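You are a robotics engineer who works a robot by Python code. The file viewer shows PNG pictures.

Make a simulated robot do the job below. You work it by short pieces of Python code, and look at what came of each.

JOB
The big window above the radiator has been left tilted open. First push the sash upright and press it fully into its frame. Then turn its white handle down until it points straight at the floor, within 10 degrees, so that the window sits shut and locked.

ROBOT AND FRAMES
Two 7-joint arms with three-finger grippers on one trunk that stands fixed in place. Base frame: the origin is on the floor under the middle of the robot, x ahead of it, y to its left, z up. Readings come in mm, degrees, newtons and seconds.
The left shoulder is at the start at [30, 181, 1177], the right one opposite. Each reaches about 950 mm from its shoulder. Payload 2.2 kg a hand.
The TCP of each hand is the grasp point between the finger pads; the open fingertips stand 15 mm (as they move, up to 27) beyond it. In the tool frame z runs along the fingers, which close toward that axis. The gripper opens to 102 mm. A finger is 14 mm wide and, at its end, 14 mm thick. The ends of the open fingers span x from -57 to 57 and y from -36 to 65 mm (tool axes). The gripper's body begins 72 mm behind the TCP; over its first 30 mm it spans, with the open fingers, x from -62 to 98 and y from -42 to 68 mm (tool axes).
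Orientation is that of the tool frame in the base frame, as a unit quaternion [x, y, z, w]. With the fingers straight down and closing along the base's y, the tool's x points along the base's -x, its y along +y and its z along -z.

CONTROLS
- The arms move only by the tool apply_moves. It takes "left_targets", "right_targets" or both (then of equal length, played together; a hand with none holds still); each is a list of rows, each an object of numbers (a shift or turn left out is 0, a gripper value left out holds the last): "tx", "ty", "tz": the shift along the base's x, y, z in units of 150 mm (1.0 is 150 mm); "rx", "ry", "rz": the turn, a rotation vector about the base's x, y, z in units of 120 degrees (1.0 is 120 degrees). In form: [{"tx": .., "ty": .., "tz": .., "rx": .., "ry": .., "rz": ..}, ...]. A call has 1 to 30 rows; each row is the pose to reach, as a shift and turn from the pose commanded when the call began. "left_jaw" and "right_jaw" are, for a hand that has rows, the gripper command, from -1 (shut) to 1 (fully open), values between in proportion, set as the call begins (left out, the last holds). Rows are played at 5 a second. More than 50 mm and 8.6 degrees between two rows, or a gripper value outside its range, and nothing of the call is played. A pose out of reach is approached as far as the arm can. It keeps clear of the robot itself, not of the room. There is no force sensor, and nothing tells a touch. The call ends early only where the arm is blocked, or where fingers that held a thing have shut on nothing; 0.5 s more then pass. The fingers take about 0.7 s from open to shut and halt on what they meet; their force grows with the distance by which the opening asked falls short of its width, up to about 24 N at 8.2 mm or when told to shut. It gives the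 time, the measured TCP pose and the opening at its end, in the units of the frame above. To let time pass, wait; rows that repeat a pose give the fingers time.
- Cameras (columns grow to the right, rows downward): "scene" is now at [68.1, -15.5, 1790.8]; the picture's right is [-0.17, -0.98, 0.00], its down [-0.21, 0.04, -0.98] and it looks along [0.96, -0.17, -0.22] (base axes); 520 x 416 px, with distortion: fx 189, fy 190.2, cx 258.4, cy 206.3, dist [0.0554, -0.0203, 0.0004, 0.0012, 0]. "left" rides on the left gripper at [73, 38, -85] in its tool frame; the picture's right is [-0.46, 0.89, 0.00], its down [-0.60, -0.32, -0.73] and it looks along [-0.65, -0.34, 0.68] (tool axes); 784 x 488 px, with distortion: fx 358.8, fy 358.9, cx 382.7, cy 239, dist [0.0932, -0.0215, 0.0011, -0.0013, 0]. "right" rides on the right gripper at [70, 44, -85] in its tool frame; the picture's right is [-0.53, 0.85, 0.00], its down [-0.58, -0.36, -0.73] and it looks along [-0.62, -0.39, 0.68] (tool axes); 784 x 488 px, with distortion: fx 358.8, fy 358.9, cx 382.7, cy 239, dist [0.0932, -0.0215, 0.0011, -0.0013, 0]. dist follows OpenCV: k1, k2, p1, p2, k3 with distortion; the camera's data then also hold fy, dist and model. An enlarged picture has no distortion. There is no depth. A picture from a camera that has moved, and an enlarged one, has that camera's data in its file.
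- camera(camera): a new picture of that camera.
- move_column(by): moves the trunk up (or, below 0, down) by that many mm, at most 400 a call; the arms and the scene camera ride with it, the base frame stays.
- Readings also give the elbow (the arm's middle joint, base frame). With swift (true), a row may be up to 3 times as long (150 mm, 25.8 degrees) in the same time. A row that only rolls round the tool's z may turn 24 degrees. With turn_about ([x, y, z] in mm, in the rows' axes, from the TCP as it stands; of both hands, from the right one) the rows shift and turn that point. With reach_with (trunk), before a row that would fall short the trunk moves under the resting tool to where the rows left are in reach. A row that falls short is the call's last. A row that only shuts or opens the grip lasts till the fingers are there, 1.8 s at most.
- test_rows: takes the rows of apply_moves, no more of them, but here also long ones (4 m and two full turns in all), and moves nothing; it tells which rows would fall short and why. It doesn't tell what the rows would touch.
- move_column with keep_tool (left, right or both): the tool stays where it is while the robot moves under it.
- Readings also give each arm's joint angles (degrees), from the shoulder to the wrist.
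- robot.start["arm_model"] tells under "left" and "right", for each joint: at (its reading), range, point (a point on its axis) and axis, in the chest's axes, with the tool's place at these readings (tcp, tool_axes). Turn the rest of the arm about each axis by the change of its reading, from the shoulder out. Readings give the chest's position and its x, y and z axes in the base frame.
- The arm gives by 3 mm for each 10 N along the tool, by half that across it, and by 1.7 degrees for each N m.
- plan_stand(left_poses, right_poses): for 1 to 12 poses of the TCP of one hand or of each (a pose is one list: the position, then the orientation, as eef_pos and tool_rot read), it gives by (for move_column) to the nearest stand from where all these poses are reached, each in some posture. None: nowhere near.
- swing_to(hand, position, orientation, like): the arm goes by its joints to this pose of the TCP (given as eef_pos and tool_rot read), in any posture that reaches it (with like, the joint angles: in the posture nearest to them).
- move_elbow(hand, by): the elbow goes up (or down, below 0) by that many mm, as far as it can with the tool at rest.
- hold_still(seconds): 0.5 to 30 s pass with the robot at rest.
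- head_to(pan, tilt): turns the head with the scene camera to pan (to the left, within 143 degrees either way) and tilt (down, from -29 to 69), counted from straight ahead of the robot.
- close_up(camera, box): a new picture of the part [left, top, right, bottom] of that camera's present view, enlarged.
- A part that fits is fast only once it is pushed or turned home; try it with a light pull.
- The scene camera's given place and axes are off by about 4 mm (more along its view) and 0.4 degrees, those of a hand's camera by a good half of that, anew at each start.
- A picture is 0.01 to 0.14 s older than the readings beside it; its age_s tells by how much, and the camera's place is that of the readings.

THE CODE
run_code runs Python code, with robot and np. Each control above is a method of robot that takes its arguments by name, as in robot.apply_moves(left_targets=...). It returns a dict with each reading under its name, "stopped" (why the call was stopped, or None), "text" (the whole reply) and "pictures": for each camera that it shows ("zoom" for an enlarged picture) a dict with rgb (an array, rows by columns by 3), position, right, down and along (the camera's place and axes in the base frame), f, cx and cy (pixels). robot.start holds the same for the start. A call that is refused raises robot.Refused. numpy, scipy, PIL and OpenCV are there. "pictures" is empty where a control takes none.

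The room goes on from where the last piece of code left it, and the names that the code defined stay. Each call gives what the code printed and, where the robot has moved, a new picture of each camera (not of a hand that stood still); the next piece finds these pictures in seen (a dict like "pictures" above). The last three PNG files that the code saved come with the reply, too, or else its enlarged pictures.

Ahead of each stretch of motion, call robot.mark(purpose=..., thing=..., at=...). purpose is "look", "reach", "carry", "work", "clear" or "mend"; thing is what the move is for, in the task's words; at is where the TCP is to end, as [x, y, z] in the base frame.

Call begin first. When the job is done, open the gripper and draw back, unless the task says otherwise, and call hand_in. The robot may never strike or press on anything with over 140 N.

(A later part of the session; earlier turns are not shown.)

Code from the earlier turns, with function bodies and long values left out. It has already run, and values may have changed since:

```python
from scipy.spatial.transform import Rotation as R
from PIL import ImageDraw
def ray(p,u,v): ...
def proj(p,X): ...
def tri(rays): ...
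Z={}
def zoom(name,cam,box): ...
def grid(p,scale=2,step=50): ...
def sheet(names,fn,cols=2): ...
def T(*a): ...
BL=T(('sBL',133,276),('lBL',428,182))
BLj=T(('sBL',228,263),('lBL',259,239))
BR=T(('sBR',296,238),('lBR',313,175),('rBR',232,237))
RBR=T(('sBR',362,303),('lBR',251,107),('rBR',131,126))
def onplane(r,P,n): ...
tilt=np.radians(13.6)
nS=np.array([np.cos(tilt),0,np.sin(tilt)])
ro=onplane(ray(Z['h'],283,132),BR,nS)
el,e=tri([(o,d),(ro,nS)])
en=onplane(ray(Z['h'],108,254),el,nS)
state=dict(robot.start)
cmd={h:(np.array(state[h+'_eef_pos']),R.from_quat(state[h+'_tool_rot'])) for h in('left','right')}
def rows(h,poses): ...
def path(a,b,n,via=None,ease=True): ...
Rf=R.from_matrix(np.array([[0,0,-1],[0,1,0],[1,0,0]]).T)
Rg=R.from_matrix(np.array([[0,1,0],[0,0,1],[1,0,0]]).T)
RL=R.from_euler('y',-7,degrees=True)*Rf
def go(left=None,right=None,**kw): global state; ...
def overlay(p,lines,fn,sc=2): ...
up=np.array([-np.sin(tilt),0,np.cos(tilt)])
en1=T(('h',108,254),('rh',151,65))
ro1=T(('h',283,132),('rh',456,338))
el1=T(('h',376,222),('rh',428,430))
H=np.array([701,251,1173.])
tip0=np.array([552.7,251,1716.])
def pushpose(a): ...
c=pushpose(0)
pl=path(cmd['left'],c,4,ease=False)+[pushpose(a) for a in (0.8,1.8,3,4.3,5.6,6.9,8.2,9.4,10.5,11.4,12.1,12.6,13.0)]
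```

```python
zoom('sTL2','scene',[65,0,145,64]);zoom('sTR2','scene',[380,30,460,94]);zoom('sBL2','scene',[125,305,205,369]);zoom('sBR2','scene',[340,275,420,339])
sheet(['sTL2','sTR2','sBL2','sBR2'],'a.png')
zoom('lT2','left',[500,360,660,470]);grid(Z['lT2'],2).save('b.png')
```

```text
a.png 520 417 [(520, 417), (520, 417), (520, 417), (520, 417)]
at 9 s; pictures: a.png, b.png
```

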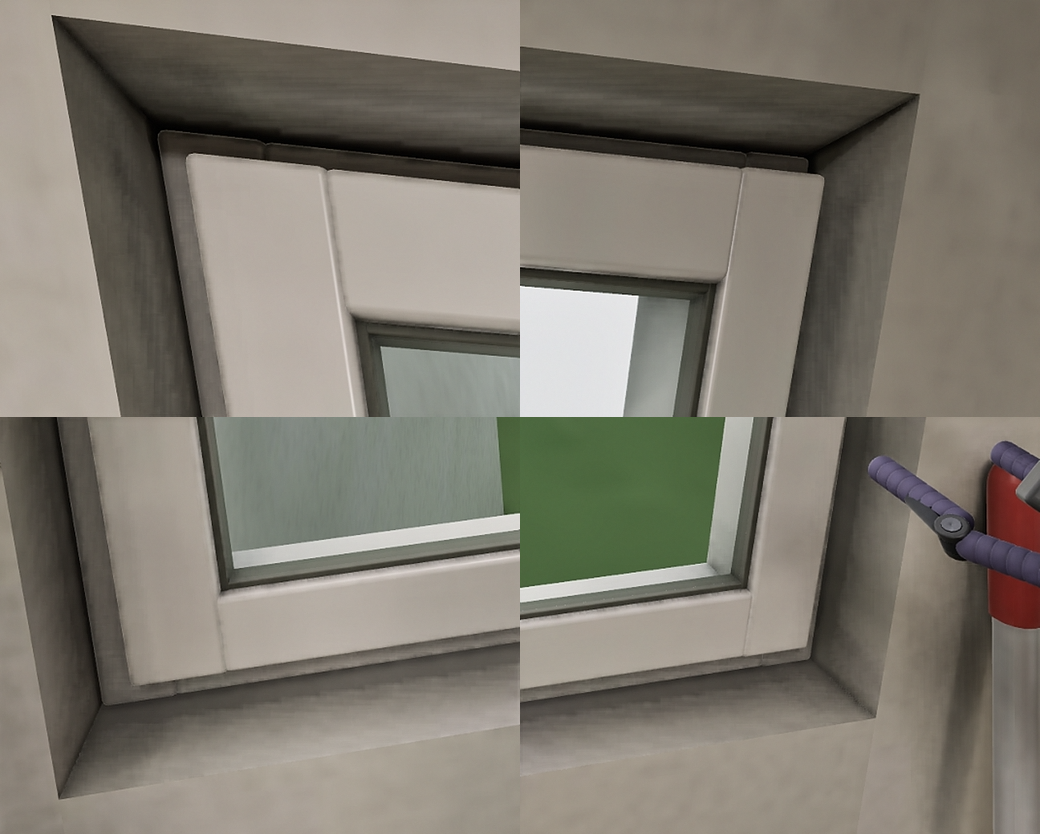

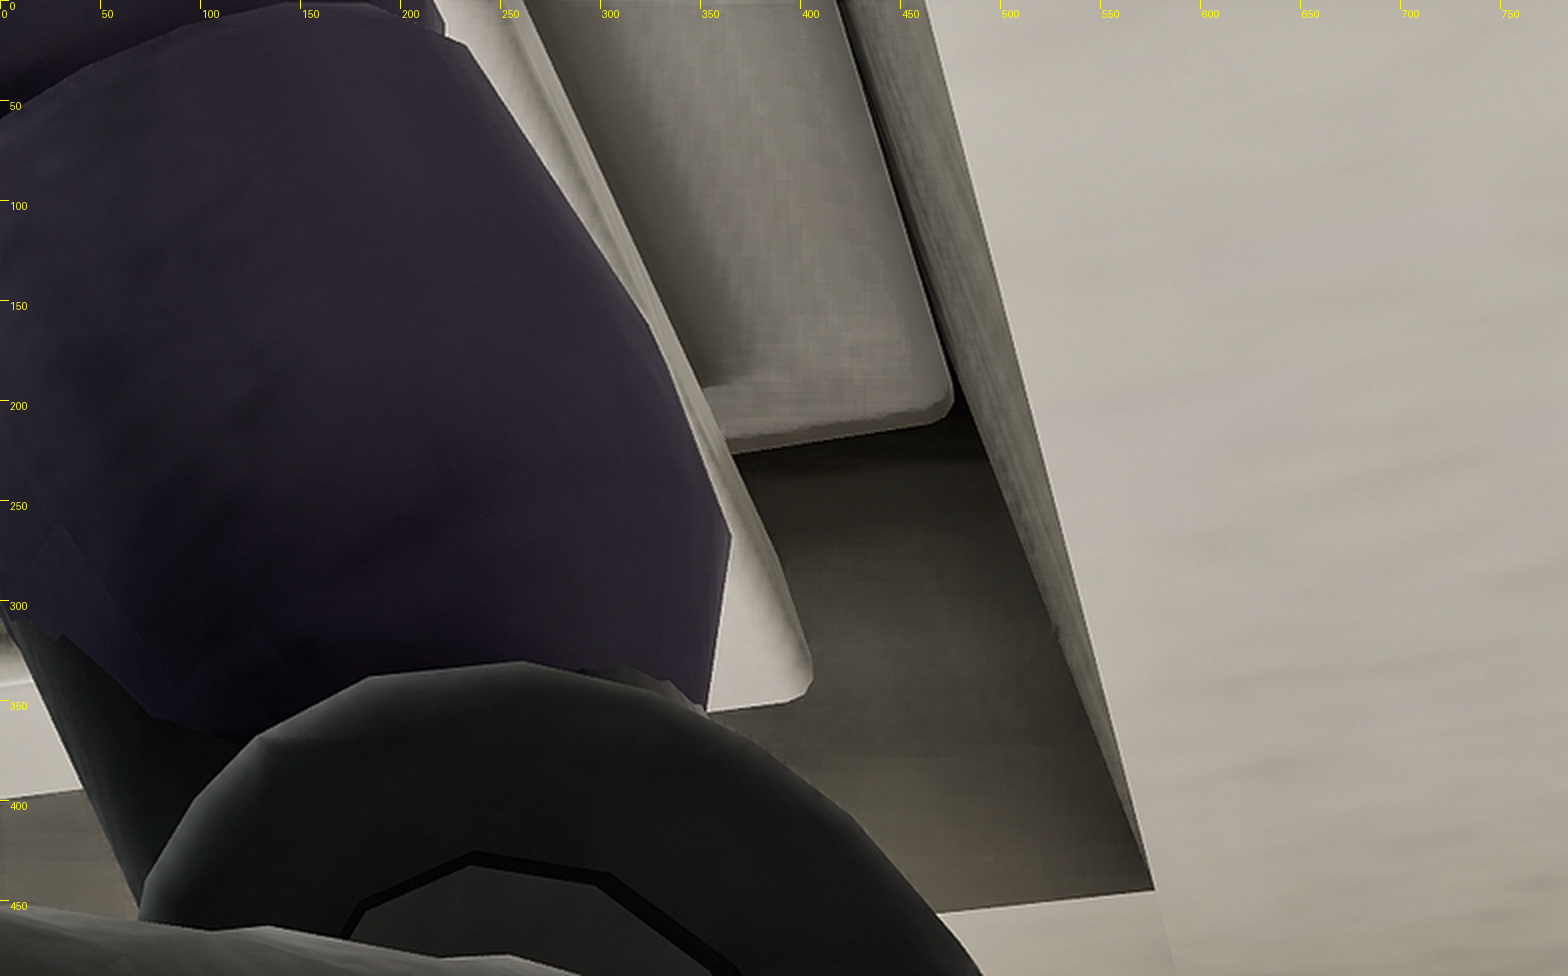

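```python
T(('sTL2',187,154),('lT2',406,346))
T(('sTL2',158,131),('lT2',476,202))
T(('sTL2',52,15),('lT2',577,444))
ey=np.array([0,1.,0]);ex=np.array([1.,0,0])
print(onplane(ray(Z['sTR2'],824-520,176),BR,ey),onplane(ray(Z['sBR2'],807-520,647-417),BR,ey))
print(onplane(ray(Z['sTL2'],187,154),BL,ey),onplane(ray(Z['sBL2'],131,685-417),BL,ey))
print('recess',onplane(ray(Z['sTR2'],919-520,94),RBR,ey),onplane(ray(Z['sBR2'],876-520,717-417),RBR,ey))
print(onplane(ray(Z['sTL2'],52,15),ey*301,ey),onplane(ray(Z['sBL2'],59,799-417),ey*301,ey))
```

```text
[ 667.1  275.5 2115.3] [0.1 0.1]
[ 701.7  301.  2140.6] [0.3 0.3]
[ 650.   302.8 2144. ] [0.3 0.3]
[ 678.167 -676.033 2122.792] [ 685.085 -676.033 1174.616]
[ 669.462  276.557 2116.569] [ 683.326  276.557 1171.833]
recess [ 658.021 -700.585 2150.234] [ 651.237 -700.585 1146.933]
[ 646.046  301.    2141.73 ] [ 647.57   301.    1144.486]
at 9 s; pictures: none, as the robot has not moved
```

```python
robot.mark(purpose='work',thing='window sash',at=[671,251,1736])
go(left=path(cmd['left'],([671,251,1736],Rf),4,ease=False))
zoom('sTL3','scene',[65,0,145,64]);zoom('sTR3','scene',[380,30,460,94]);zoom('sBL3','scene',[125,305,205,369]);zoom('sBR3','scene',[340,275,420,339])
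sheet(['sTL3','sTR3','sBL3','sBR3'],'a.png')
zoom('lT3','left',[500,360,660,470]);grid(Z['lT3'],2).save('b.png')
```

```text
t: 10.4
left_eef_pos: [655.0, 249.6, 1739.4]
left_tool_rot: [0.002, 0.708, 0.001, 0.706]
left_opening: 0.0
left_joint angles: [-17.5, 21.1, -11.9, 52.2, -33.3, 33.4, 8.6]
left_elbow: [160.2, 264.9, 1522.3]
right_eef_pos: [518.7, -590.1, 1438.2]
right_tool_rot: [0.5, 0.499, 0.5, 0.501]
right_opening: 66.8
right_joint angles: [48.2, -7.6, 18.0, 82.1, 92.3, 48.1, -23.6]
right_elbow: [59.7, -336.9, 1505.8]
left joints allow a turn about the tool's z of: [180.0, -160.0]
trunk travel left (down, up): [-262.0, 278.0]
chest position: [-2.7, -0.4, 1176.0]
chest axes: [[1.0, 0.0003, 0.0023], [-0.0003, 1.0, 0.0009], [-0.0023, -0.0009, 1.0]]
head pan, tilt: [-9.9, 12.3]
left err [-16.   -1.4   3.4] [ 0.243  0.162 -0.081]
a.png 520 417 [(520, 417), (520, 417), (520, 417), (520, 417)]
at 10 s; pictures: scene, right, left, a.png, b.png
```

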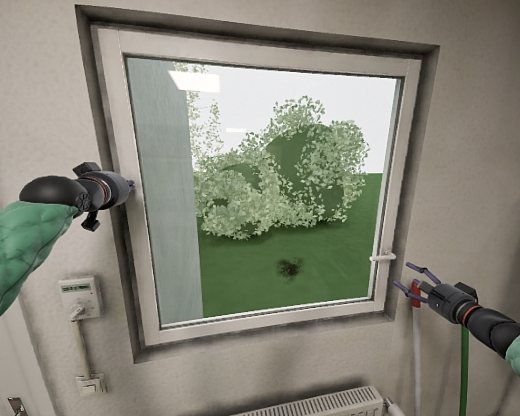

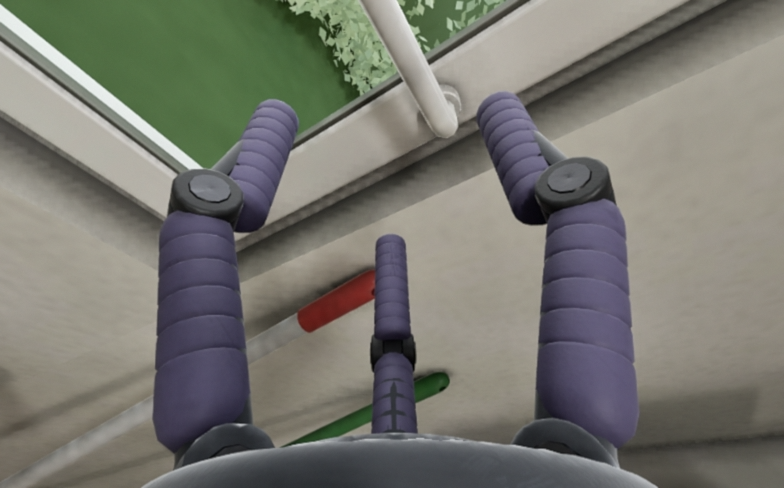

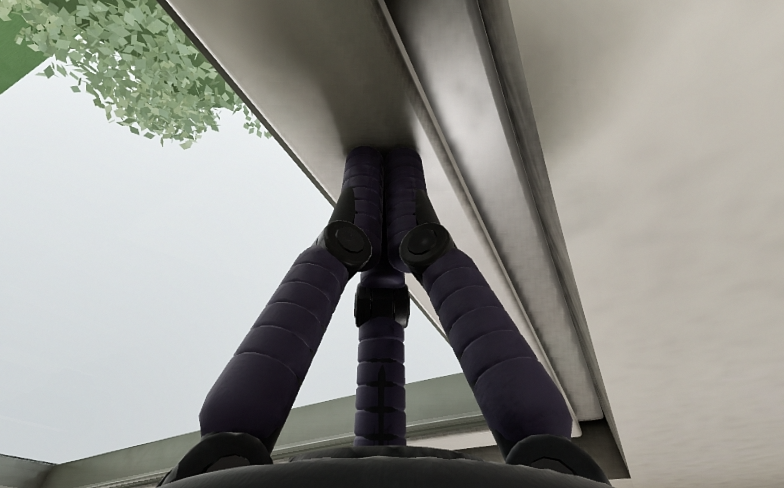

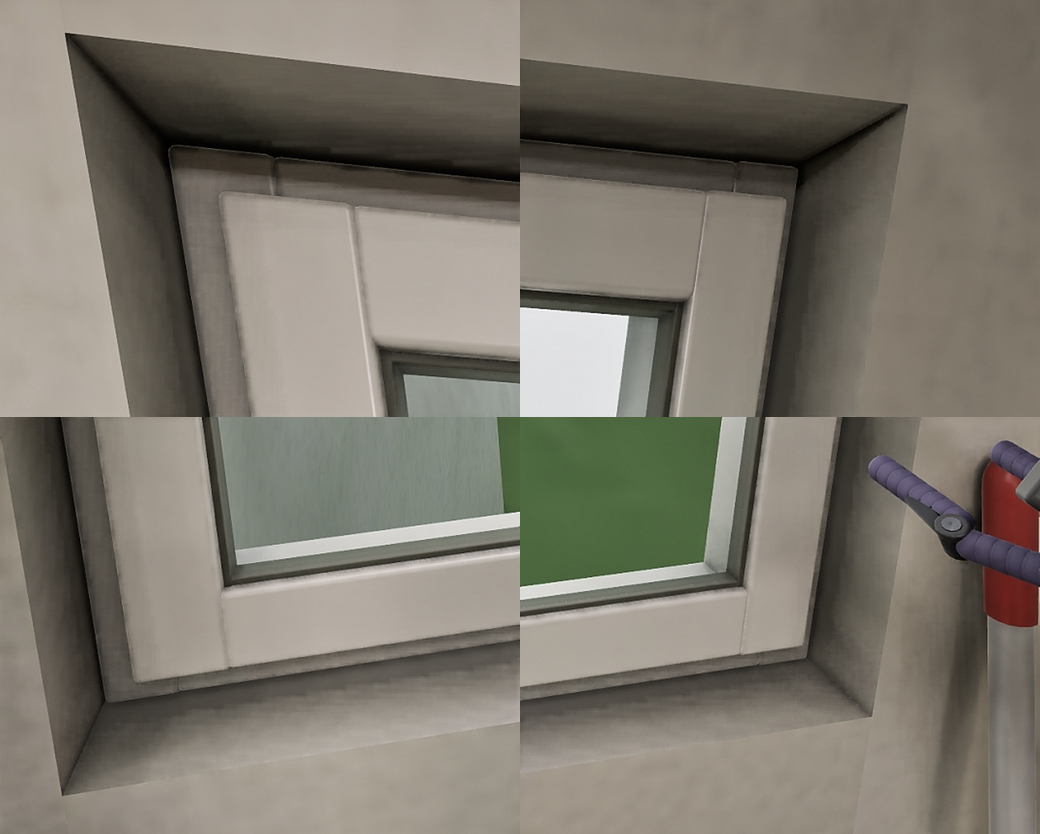

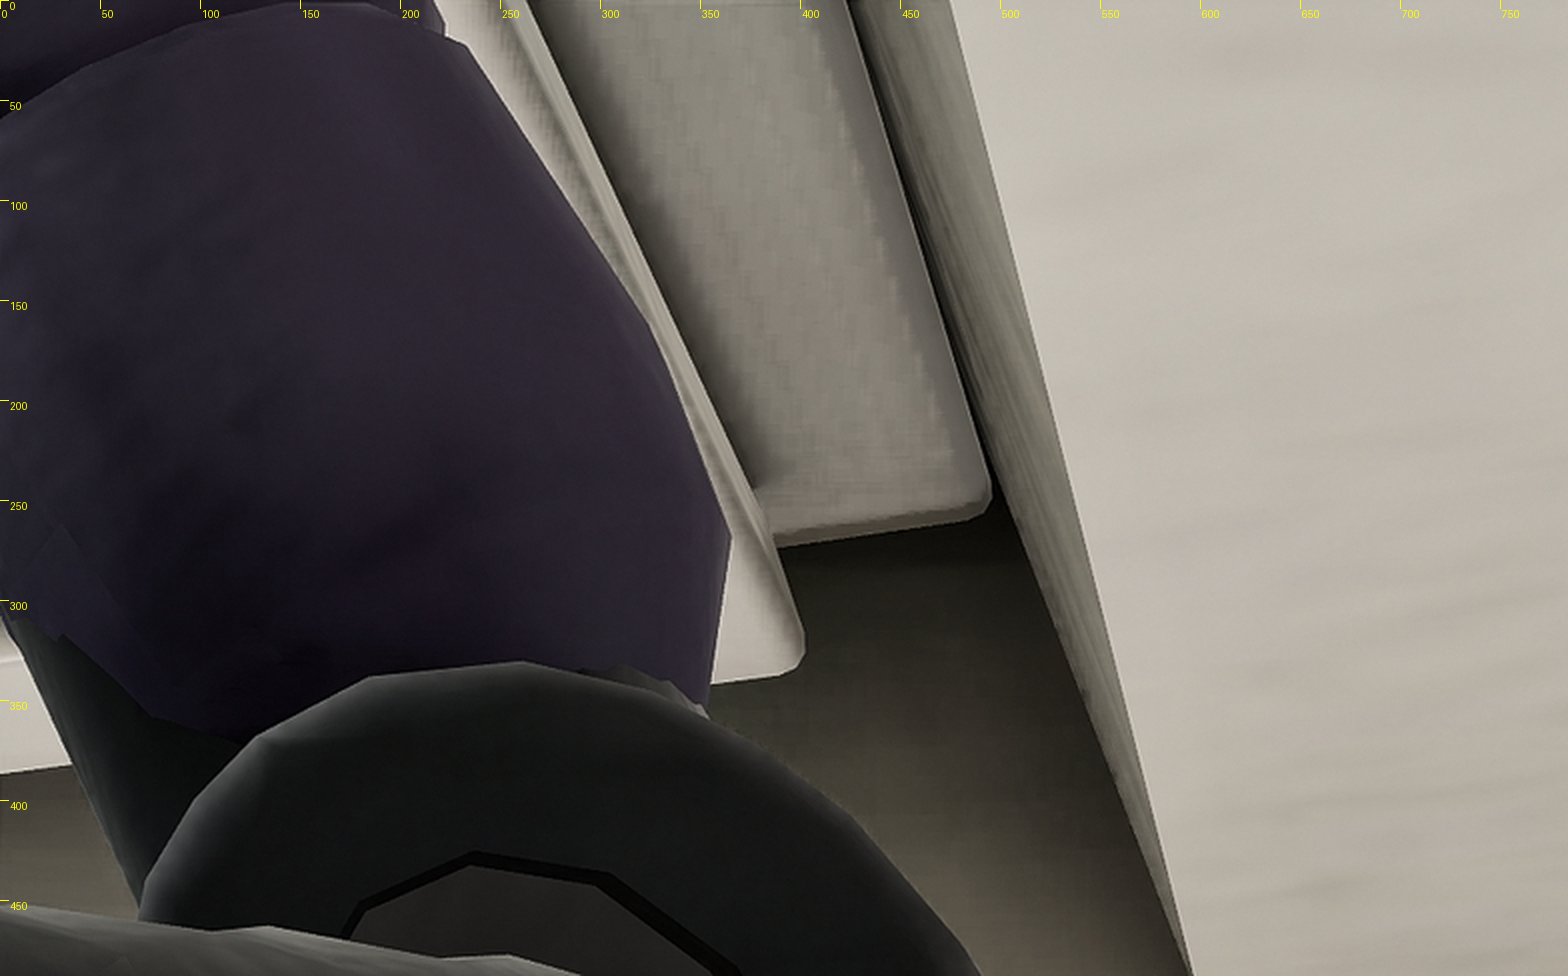

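```python
T(('sTL3',219,192),('lT3',402,332))
T(('sTL3',169,146),('lT3',495,250))
print(onplane(ray(Z['sTR3'],786-520,197),BR,ey),onplane(ray(Z['sBR3'],803-520,645-417),BR,ey))
print(onplane(ray(Z['sTL3'],219,192),BL,ey),onplane(ray(Z['sBL3'],135,682-417),BL,ey))
print('frame L',onplane(ray(Z['sTL3'],169,146),ey*301.5,ey),onplane(ray(Z['sBL3'],106,702-417),ey*301.5,ey))
print('frame R',onplane(ray(Z['sTR3'],798-520,167),-ey*701,ey),onplane(ray(Z['sBR3'],807-520,658-417),-ey*701,ey))
zoom('h3','scene',[362,240,408,277]);grid(Z['h3'],2).save('h.png')
zoom('rh3','right',[300,0,560,162]);grid(Z['rh3'],2).save('rh.png')
```

```text
[ 681.2  276.3 2115.8] [0.2 0.2]
[ 702.1  301.6 2140.8] [0.1 0.1]
[ 692.664 -676.033 2123.908] [ 685.639 -676.033 1174.857]
[ 682.233  276.557 2116.219] [ 684.158  276.557 1170.977]
frame L [ 702.135  301.5   2140.79 ] [ 702.82  301.5  1142.04]
frame R [ 712.331 -701.    2148.547] [ 704.81  -701.    1144.954]
at 10 s; pictures: h.png, rh.png
```

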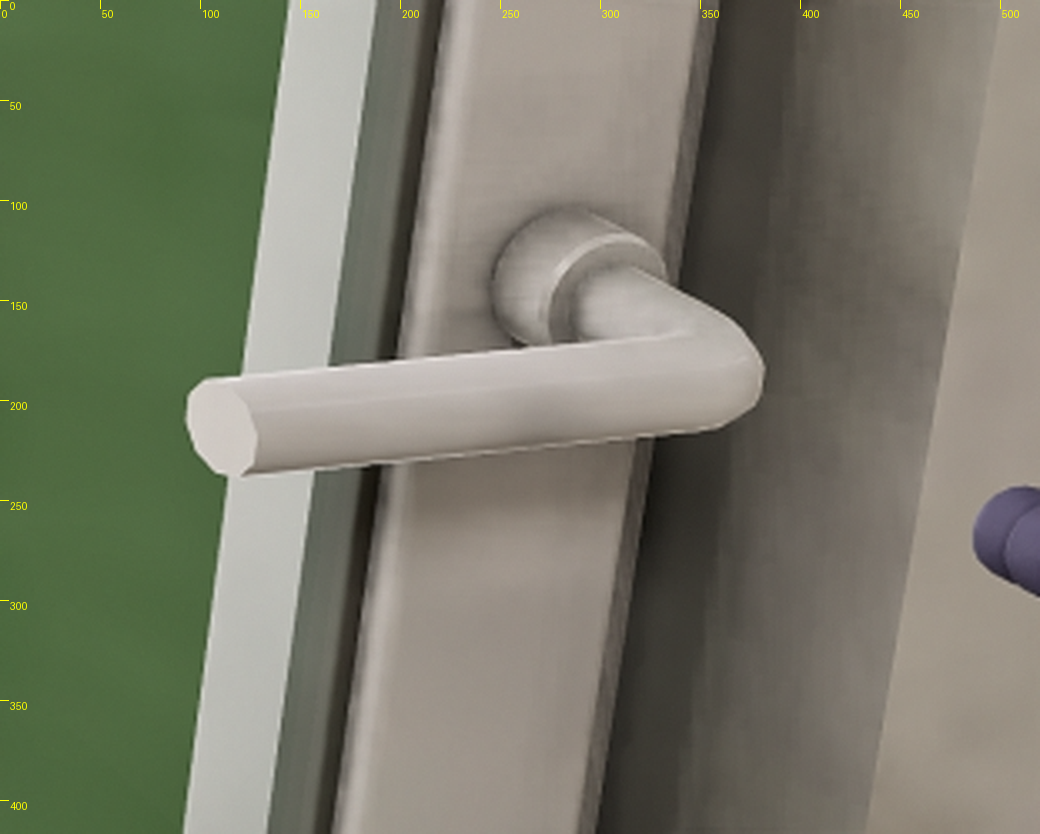

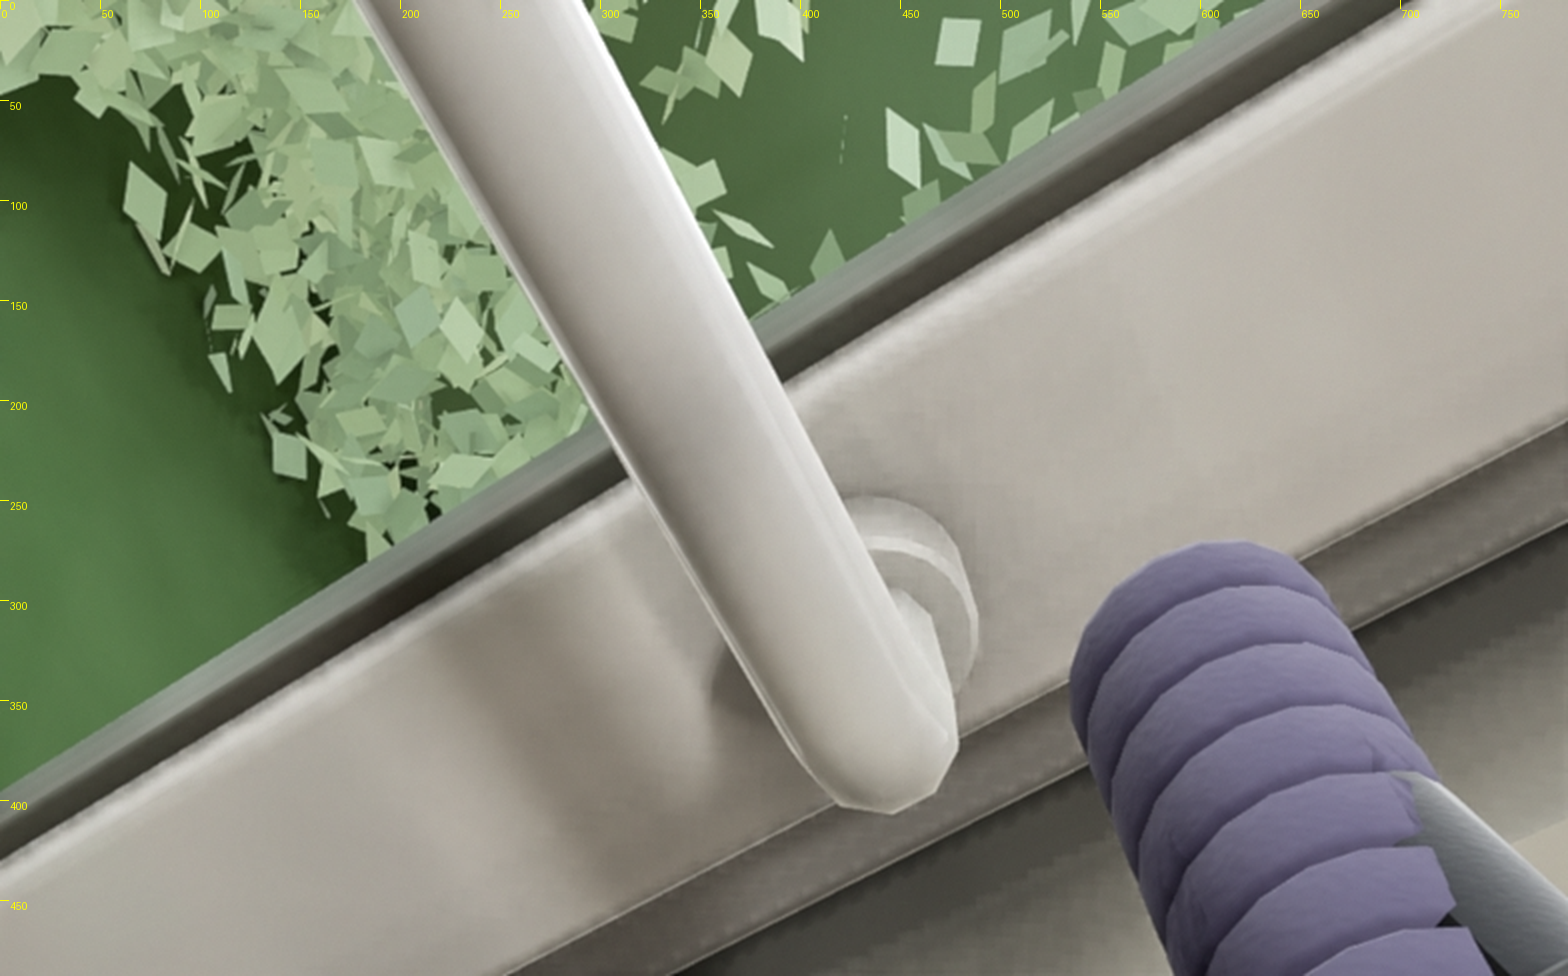

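```python
for x in (676,680,684):
    print(x,'ros',onplane(ray(Z['h3'],279,139),ex*x,ex),onplane(ray(Z['rh3'],436,297),ex*x,ex))
    print('  stile r',[onplane(ray(Z['rh3'],*uv),ex*x,ex)[1].round(1) for uv in [(0,430),(718,0),(253,488),(784,203)]])
    print('  stile s',[onplane(ray(Z['h3'],*uv),ex*x,ex)[1].round(1) for uv in [(223,0),(166,416),(350,0),(291,416)]])
for x in (638,641,644,647):
    a=onplane(ray(Z['rh3'],237,0),ex*x,ex);b=onplane(ray(Z['rh3'],384,270),ex*x,ex)
    d1=ray(Z['rh3'],262,150)[1];d2=ray(Z['rh3'],362,328)[1];d3=ray(Z['rh3'],292,0)[1];d4=ray(Z['rh3'],421,250)[1]
    o=Z['rh3']['position'];n1=np.cross(d1,d2);n2=np.cross(d3,d4);n1/=np.linalg.norm(n1);n2/=np.linalg.norm(n2)
    print(x,'lever r',a,b,'rad',(a-o)@n1,(a-o)@n2,'s',onplane(ray(Z['h3'],111,213),ex*x,ex),onplane(ray(Z['h3'],358,189),ex*x,ex))
Hh=np.array([701,0,1173.]);Q=R.from_euler('y',13.55,degrees=True)
print(Hh+Q.apply(en1-Hh),Hh+Q.apply(ro1-Hh),Hh+Q.apply(en-Hh))
```

```text
676 ros [ 676.    -643.436 1448.839] [ 676.    -644.749 1453.227]
  stile r [np.float64(-617.5), np.float64(-619.6), np.float64(-667.0), np.float64(-665.8)]
  stile s [np.float64(-612.6), np.float64(-613.4), np.float64(-663.9), np.float64(-666.2)]
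680 ros [ 680.    -647.49  1446.622] [ 680.    -646.797 1452.778]
  stile r [np.float64(-619.1), np.float64(-621.2), np.float64(-669.4), np.float64(-668.2)]
  stile s [np.float64(-616.4), np.float64(-617.2), np.float64(-668.0), np.float64(-670.4)]
684 ros [ 684.    -651.545 1444.404] [ 684.    -648.844 1452.329]
  stile r [np.float64(-620.7), np.float64(-622.9), np.float64(-671.8), np.float64(-670.6)]
  stile s [np.float64(-620.3), np.float64(-621.1), np.float64(-672.2), np.float64(-674.6)]
638 lever r [ 638.    -562.462 1451.818] [ 638.    -615.059 1451.394] rad -8.08717698690896 7.504066834599561 s [ 638.    -544.89  1448.586] [ 638.    -638.717 1448.911]
641 lever r [ 641.    -563.083 1451.398] [ 641.    -616.446 1450.968] rad -8.205008608864915 7.613402436852082 s [ 641.    -547.62  1446.813] [ 641.    -641.933 1447.139]
644 lever r [ 644.    -563.703 1450.979] [ 644.    -617.832 1450.542] rad -8.322840230820871 7.722738039104604 s [ 644.   -550.35 1445.04] [ 644.    -645.149 1445.367]
647 lever r [ 647.    -564.323 1450.56 ] [ 647.    -619.219 1450.117] rad -8.440671852776827 7.832073641357122 s [ 647.    -553.08  1443.266] [ 647.    -648.365 1443.596]
[ 638.136 -545.528 1450.622] [ 675.221 -641.855 1452.125] [ 644.621 -554.361 1440.54 ]
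at 10 s; pictures: none, as the robot has not moved
```

```python
off=np.array([-6.5,0.7,1.8])
G=np.array([641,-584,1446.])
robot.mark(purpose='reach',thing='white handle',at=[641,-584,1446])
pr=path(cmd['right'],(G-off,Rg),8,via=[575,-584.7,1444.2])
pl=path(cmd['left'],([675,251,1736],Rf),8)
go(left=pl,right=pr)
zoom('h4','scene',[355,225,435,289]);grid(Z['h4'],2).save('h.png')
zoom('lT4','left',[500,360,660,470]);grid(Z['lT4'],2).save('b.png')
```

```text
t: 13.2
left_eef_pos: [655.0, 249.6, 1739.4]
left_tool_rot: [0.001, 0.708, 0.002, 0.706]
left_opening: 0.0
left_joint angles: [-17.4, 21.3, -11.9, 51.8, -32.9, 33.6, 8.2]
left_elbow: [162.8, 263.5, 1523.7]
right_eef_pos: [645.9, -583.5, 1446.1]
right_tool_rot: [0.499, 0.499, 0.5, 0.501]
right_opening: 66.8
right_joint angles: [36.1, 9.7, 13.4, 65.3, 87.9, 36.0, -17.5]
right_elbow: [144.2, -376.1, 1472.3]
left joints allow a turn about the tool's z of: [180.0, -160.0]
right joints allow a turn about the tool's z of: [190.0, -180.0]
trunk travel left (down, up): [-262.0, 278.0]
chest position: [-3.4, -0.6, 1176.4]
chest axes: [[1.0, 0.0001, 0.0033], [-0.0001, 1.0, 0.0011], [-0.0033, -0.0011, 1.0]]
head pan, tilt: [-9.9, 12.3]
left err [-20.   -1.4   3.4] [0.243 0.162 0.081]
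right err [-1.6  1.2  1.9] [-0.057 -0.172 -0.057]
at 13 s; pictures: scene, right, left, h.png, b.png
```

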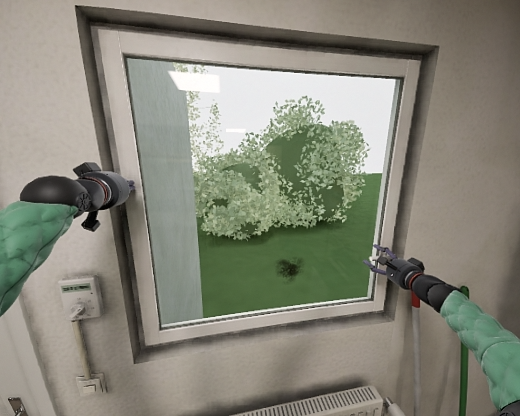

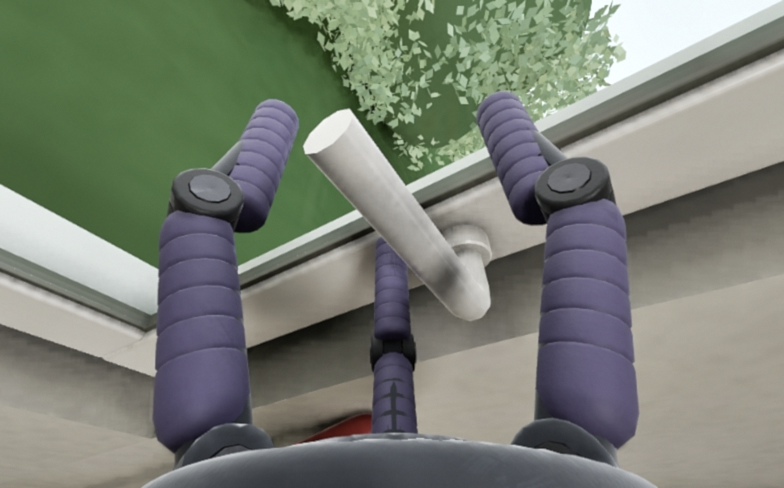

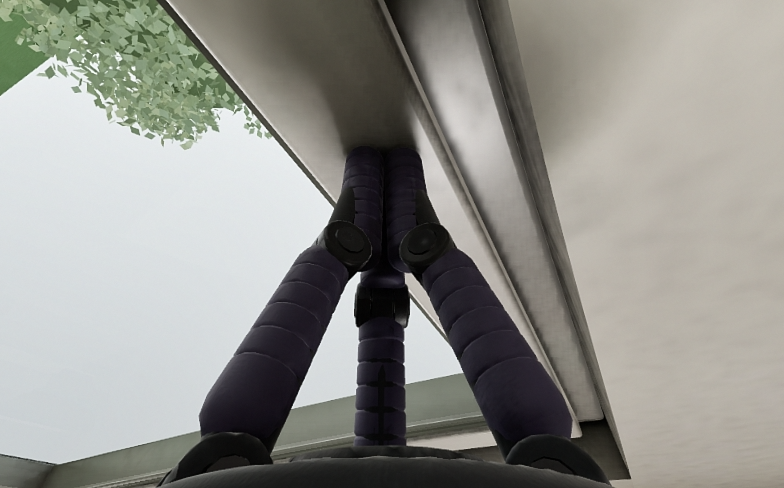

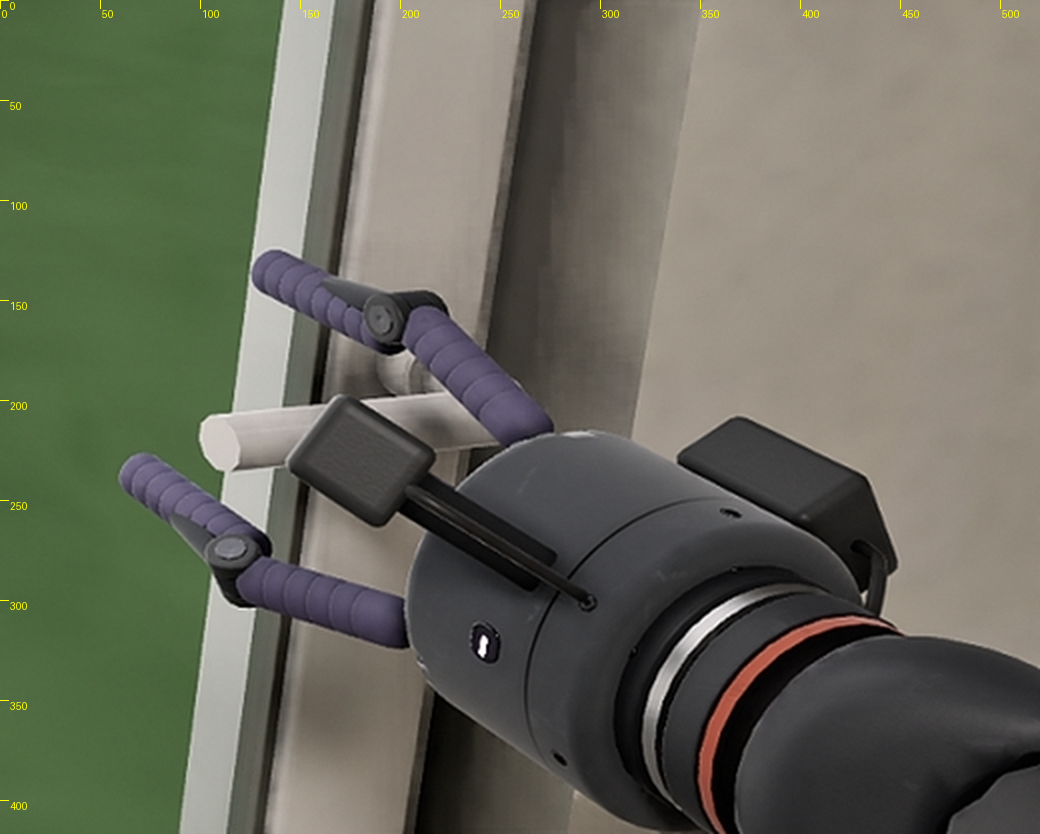

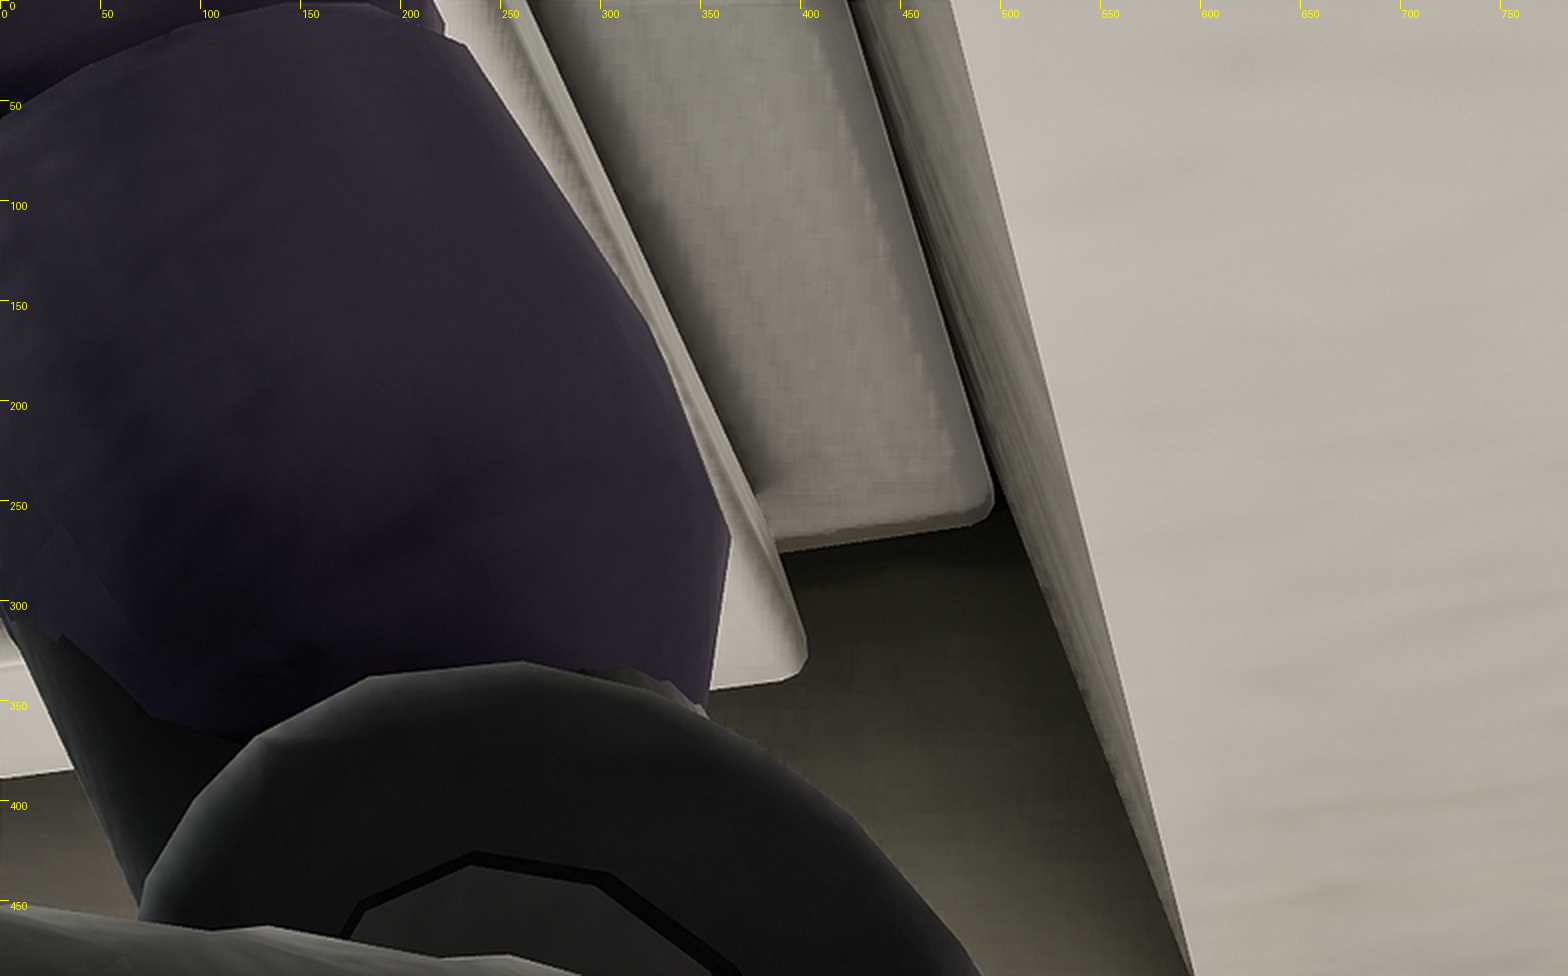

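```python
zoom('rh4','right',[220,100,590,330]);grid(Z['rh4'],2).save('rh.png')
print(proj(Z['rh4'],[[641,-547,1451],[641,-646,1451],[680,-646,1451],[668,-646,1451]]))
```

```text
[[213.363  68.682]
 [534.25  447.788]
 [505.721 302.166]
 [513.552 342.137]]
at 13 s; pictures: rh.png
```

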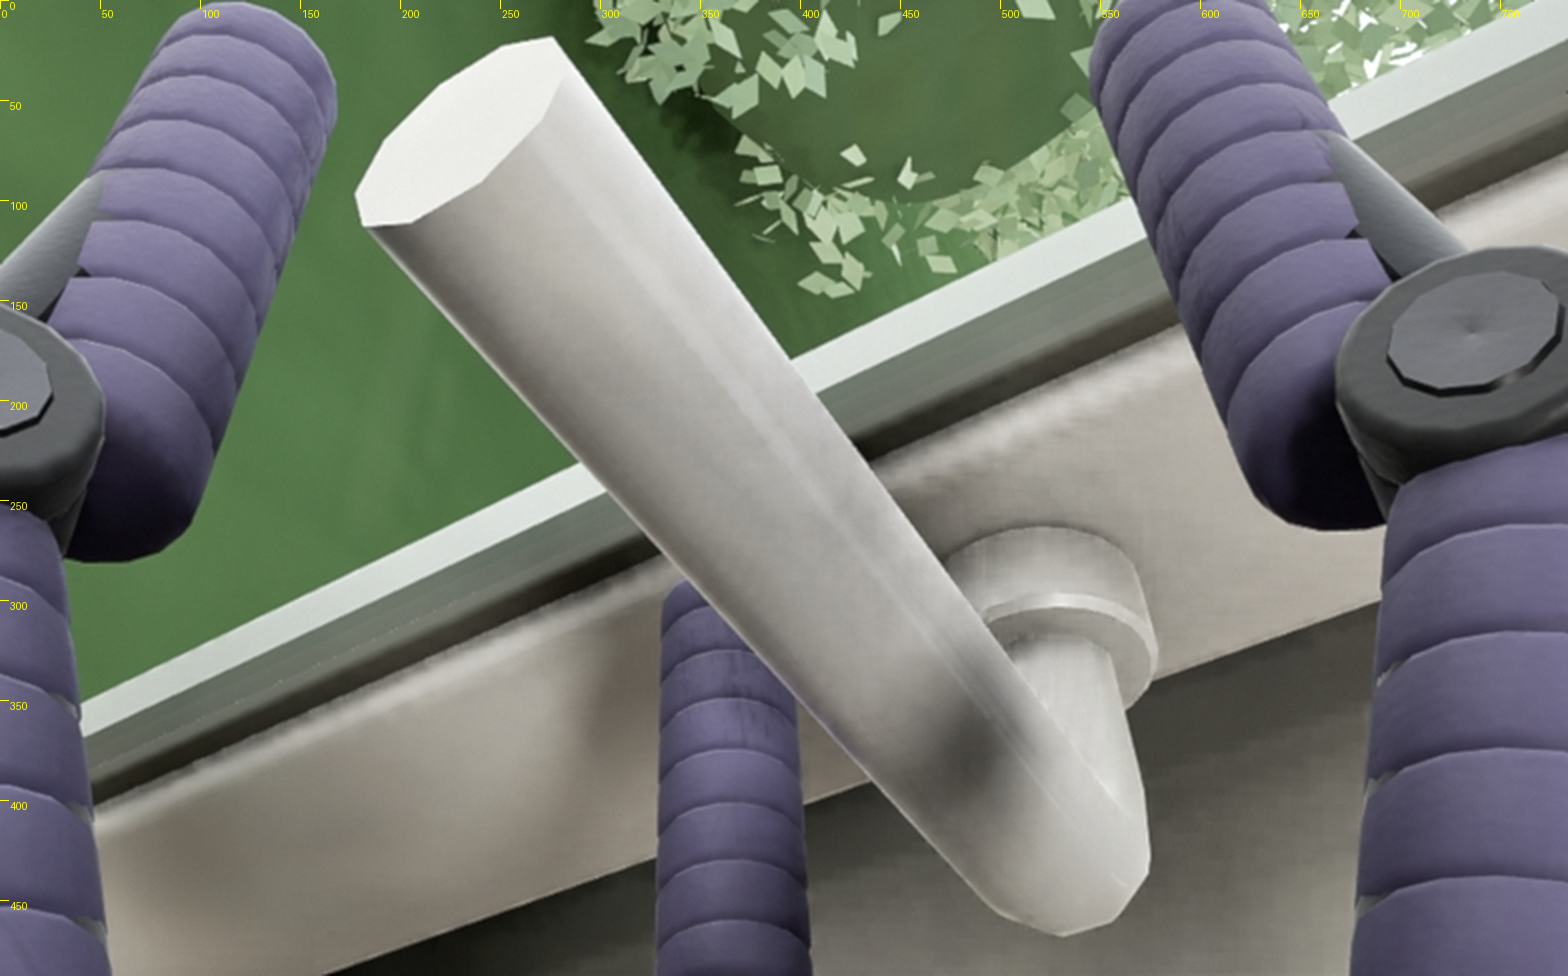

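```python
T(('rh4',520,302),('rh3',436,297))
T(('rh4',528,336),('rh3',438,316))
T(('rh4',231,66),('h3',111,213))
for x in (641,644): print(onplane(ray(Z['rh4'],231,66),ex*x,ex))
for x in (679,682): print(onplane(ray(Z['rh4'],520,302),ex*x,ex),[onplane(ray(Z['rh4'],*uv),ex*x,ex)[1].round(1) for uv in [(47,405),(589,162),(162,488),(690,300)]])
```

```text
[ 679.2 -646.6 1453.5] [0.6 0.6]
[ 667.9 -645.3 1453.6] [1. 1.]
[ 640.8 -547.4 1450. ] [2.8 2.8]
[ 641.    -547.832 1452.972]
[ 644.    -549.062 1451.617]
[ 679.    -646.598 1454.122] [np.float64(-616.6), np.float64(-616.4), np.float64(-666.8), np.float64(-667.0)]
[ 682.    -649.917 1453.226] [np.float64(-619.2), np.float64(-619.0), np.float64(-670.7), np.float64(-670.8)]
at 13 s; pictures: none, as the robot has not moved
```

```python
robot.mark(purpose='reach',thing='white handle',at=[644,-584,1448])
go(right=[([645,-584.7,1446.3],Rg)]*4,right_jaw=-1);
```

```text
t: 14.2
left_eef_pos: [655.0, 249.6, 1739.4]
left_tool_rot: [0.002, 0.708, 0.001, 0.706]
left_opening: 0.0
left_joint angles: [-17.4, 21.3, -11.9, 51.8, -32.9, 33.7, 8.2]
left_elbow: [162.8, 263.5, 1523.7]
right_eef_pos: [642.3, -583.5, 1445.5]
right_tool_rot: [0.502, 0.499, 0.5, 0.499]
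right_opening: 21.8
right_joint angles: [36.1, 9.3, 13.5, 65.8, 87.9, 36.0, -17.4]
right_elbow: [140.3, -372.1, 1471.7]
right joints allow a turn about the tool's z of: [190.0, -180.0]
trunk travel left (down, up): [-262.0, 278.0]
chest position: [-3.3, -0.5, 1176.3]
chest axes: [[1.0, 0.0002, 0.0031], [-0.0002, 1.0, 0.001], [-0.0031, -0.001, 1.0]]
head pan, tilt: [-9.9, 12.3]
right err [-2.7  1.2 -0.8] [ 0.229  0.115 -0.115]
at 14 s; pictures: scene, right
```

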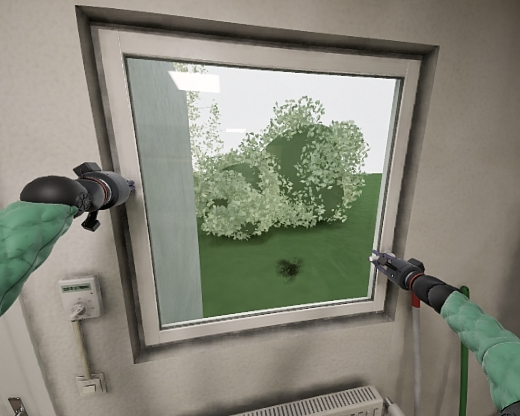

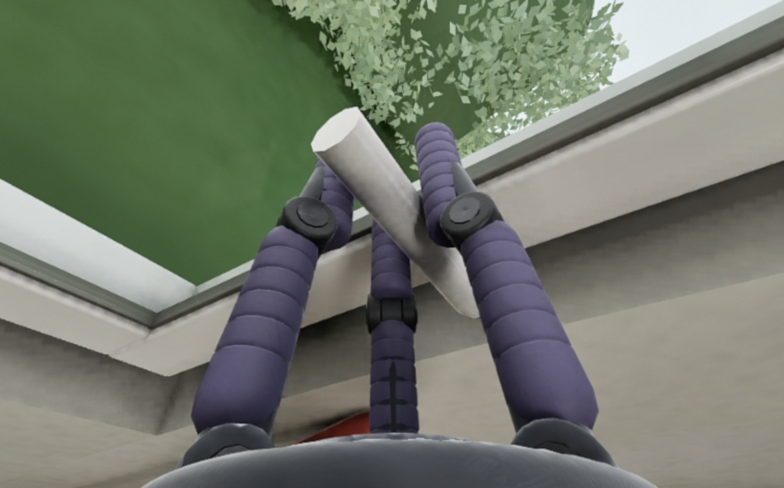

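```python
A=np.array([645,-647,1450.5]);g0=cmd['right'][0].copy()
def turnpose(a):
    Q=R.from_euler('x',-a,degrees=True);return (A+Q.apply(g0-A),Q*Rg)
print(robot.test_rows(right_targets=rows('right',[turnpose(a) for a in range(6,97,6)]))['text'])
robot.mark(purpose='work',thing='white handle',at=[float(v) for v in turnpose(90)[0]])
go(right=[turnpose(a) for a in (3,8,14,20)]);
```

```text
every row is in reach
t: 15.5
left_eef_pos: [655.0, 249.6, 1739.4]
left_tool_rot: [0.001, 0.708, 0.002, 0.706]
left_opening: 0.0
left_joint angles: [-17.4, 21.2, -11.9, 51.9, -32.9, 33.6, 8.2]
left_elbow: [157.1, 263.5, 1524.4]
right_eef_pos: [644.1, -587.7, 1424.4]
right_tool_rot: [0.41, 0.574, 0.411, 0.577]
right_opening: 21.5
right_joint angles: [37.2, 7.9, 18.4, 64.2, 91.0, 37.1, -40.4]
right_elbow: [144.3, -378.2, 1460.7]
right joints allow a turn about the tool's z of: [210.0, -160.0]
trunk travel left (down, up): [-262.0, 278.0]
chest position: [-3.0, -0.8, 1176.4]
chest axes: [[1.0, 0.0002, 0.0029], [-0.0002, 1.0, 0.0013], [-0.0029, -0.0013, 1.0]]
head pan, tilt: [-9.9, 12.3]
right err [-0.9    2.194 -0.845] [ 1.    -0.246 -0.073]
at 16 s; pictures: scene, right
```

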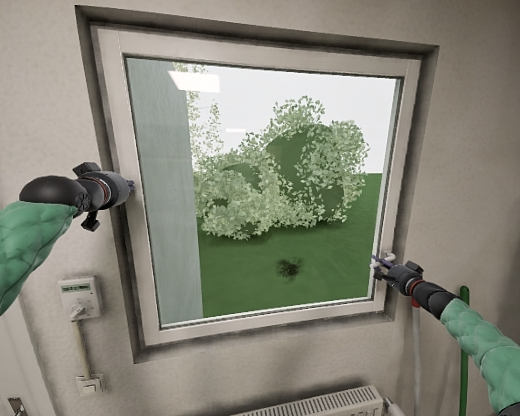

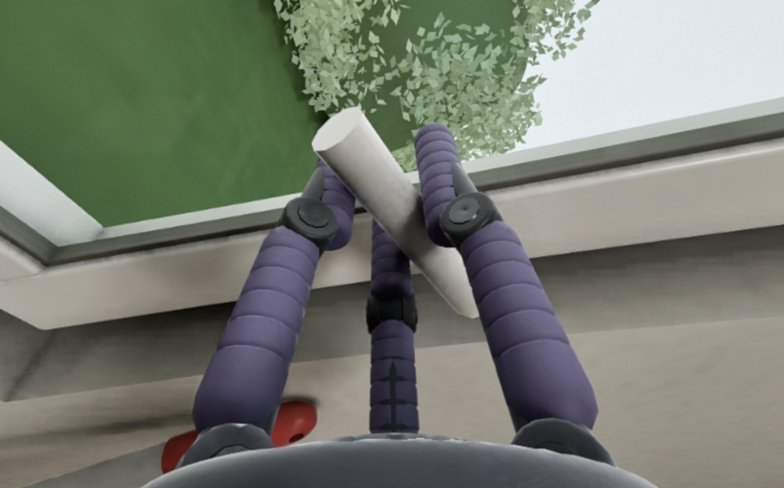

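```python
Z['r5']=seen['right']
T(('hw',246,370),('r5',300,421))
print(turnpose(90)[0])
```

```text
[ 645.1 -779.2 1313. ] [2.8 2.8]
[ 645.  -651.2 1388.2]
at 16 s; pictures: none, as the robot has not moved
```

```python
robot.mark(purpose='work',thing='white handle',at=[float(v) for v in turnpose(90.5)[0]])
go(right=[turnpose(a) for a in (24,30,37,44,51,58,65,72,78,84,88,90.5)])
zoom('h6','scene',[355,235,435,299]);grid(Z['h6'],2).save('h.png')
```

```text
t: 18.3
left_eef_pos: [655.0, 249.6, 1739.4]
left_tool_rot: [0.001, 0.709, 0.002, 0.705]
left_opening: 0.0
left_joint angles: [-17.1, 21.1, -11.9, 52.0, -32.4, 33.6, 7.9]
left_elbow: [159.4, 265.4, 1524.6]
right_eef_pos: [643.5, -653.2, 1383.7]
right_tool_rot: [-0.001, 0.706, 0.0, 0.708]
right_opening: 21.5
right_joint angles: [43.4, 13.2, 27.0, 46.9, 86.8, 43.6, -105.9]
right_elbow: [168.0, -410.4, 1412.4]
right joints allow a turn about the tool's z of: [280.0, -80.0]
trunk travel left (down, up): [-262.0, 278.0]
chest position: [-2.7, -2.8, 1176.5]
chest axes: [[1.0, 0.0, 0.0024], [0.0, 1.0, 0.003], [-0.0024, -0.003, 1.0]]
head pan, tilt: [-9.9, 12.3]
right err [-1.5   -1.456 -4.539] [ 0.419 -0.162  0.082]
at 18 s; pictures: scene, right, left, h.png
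```

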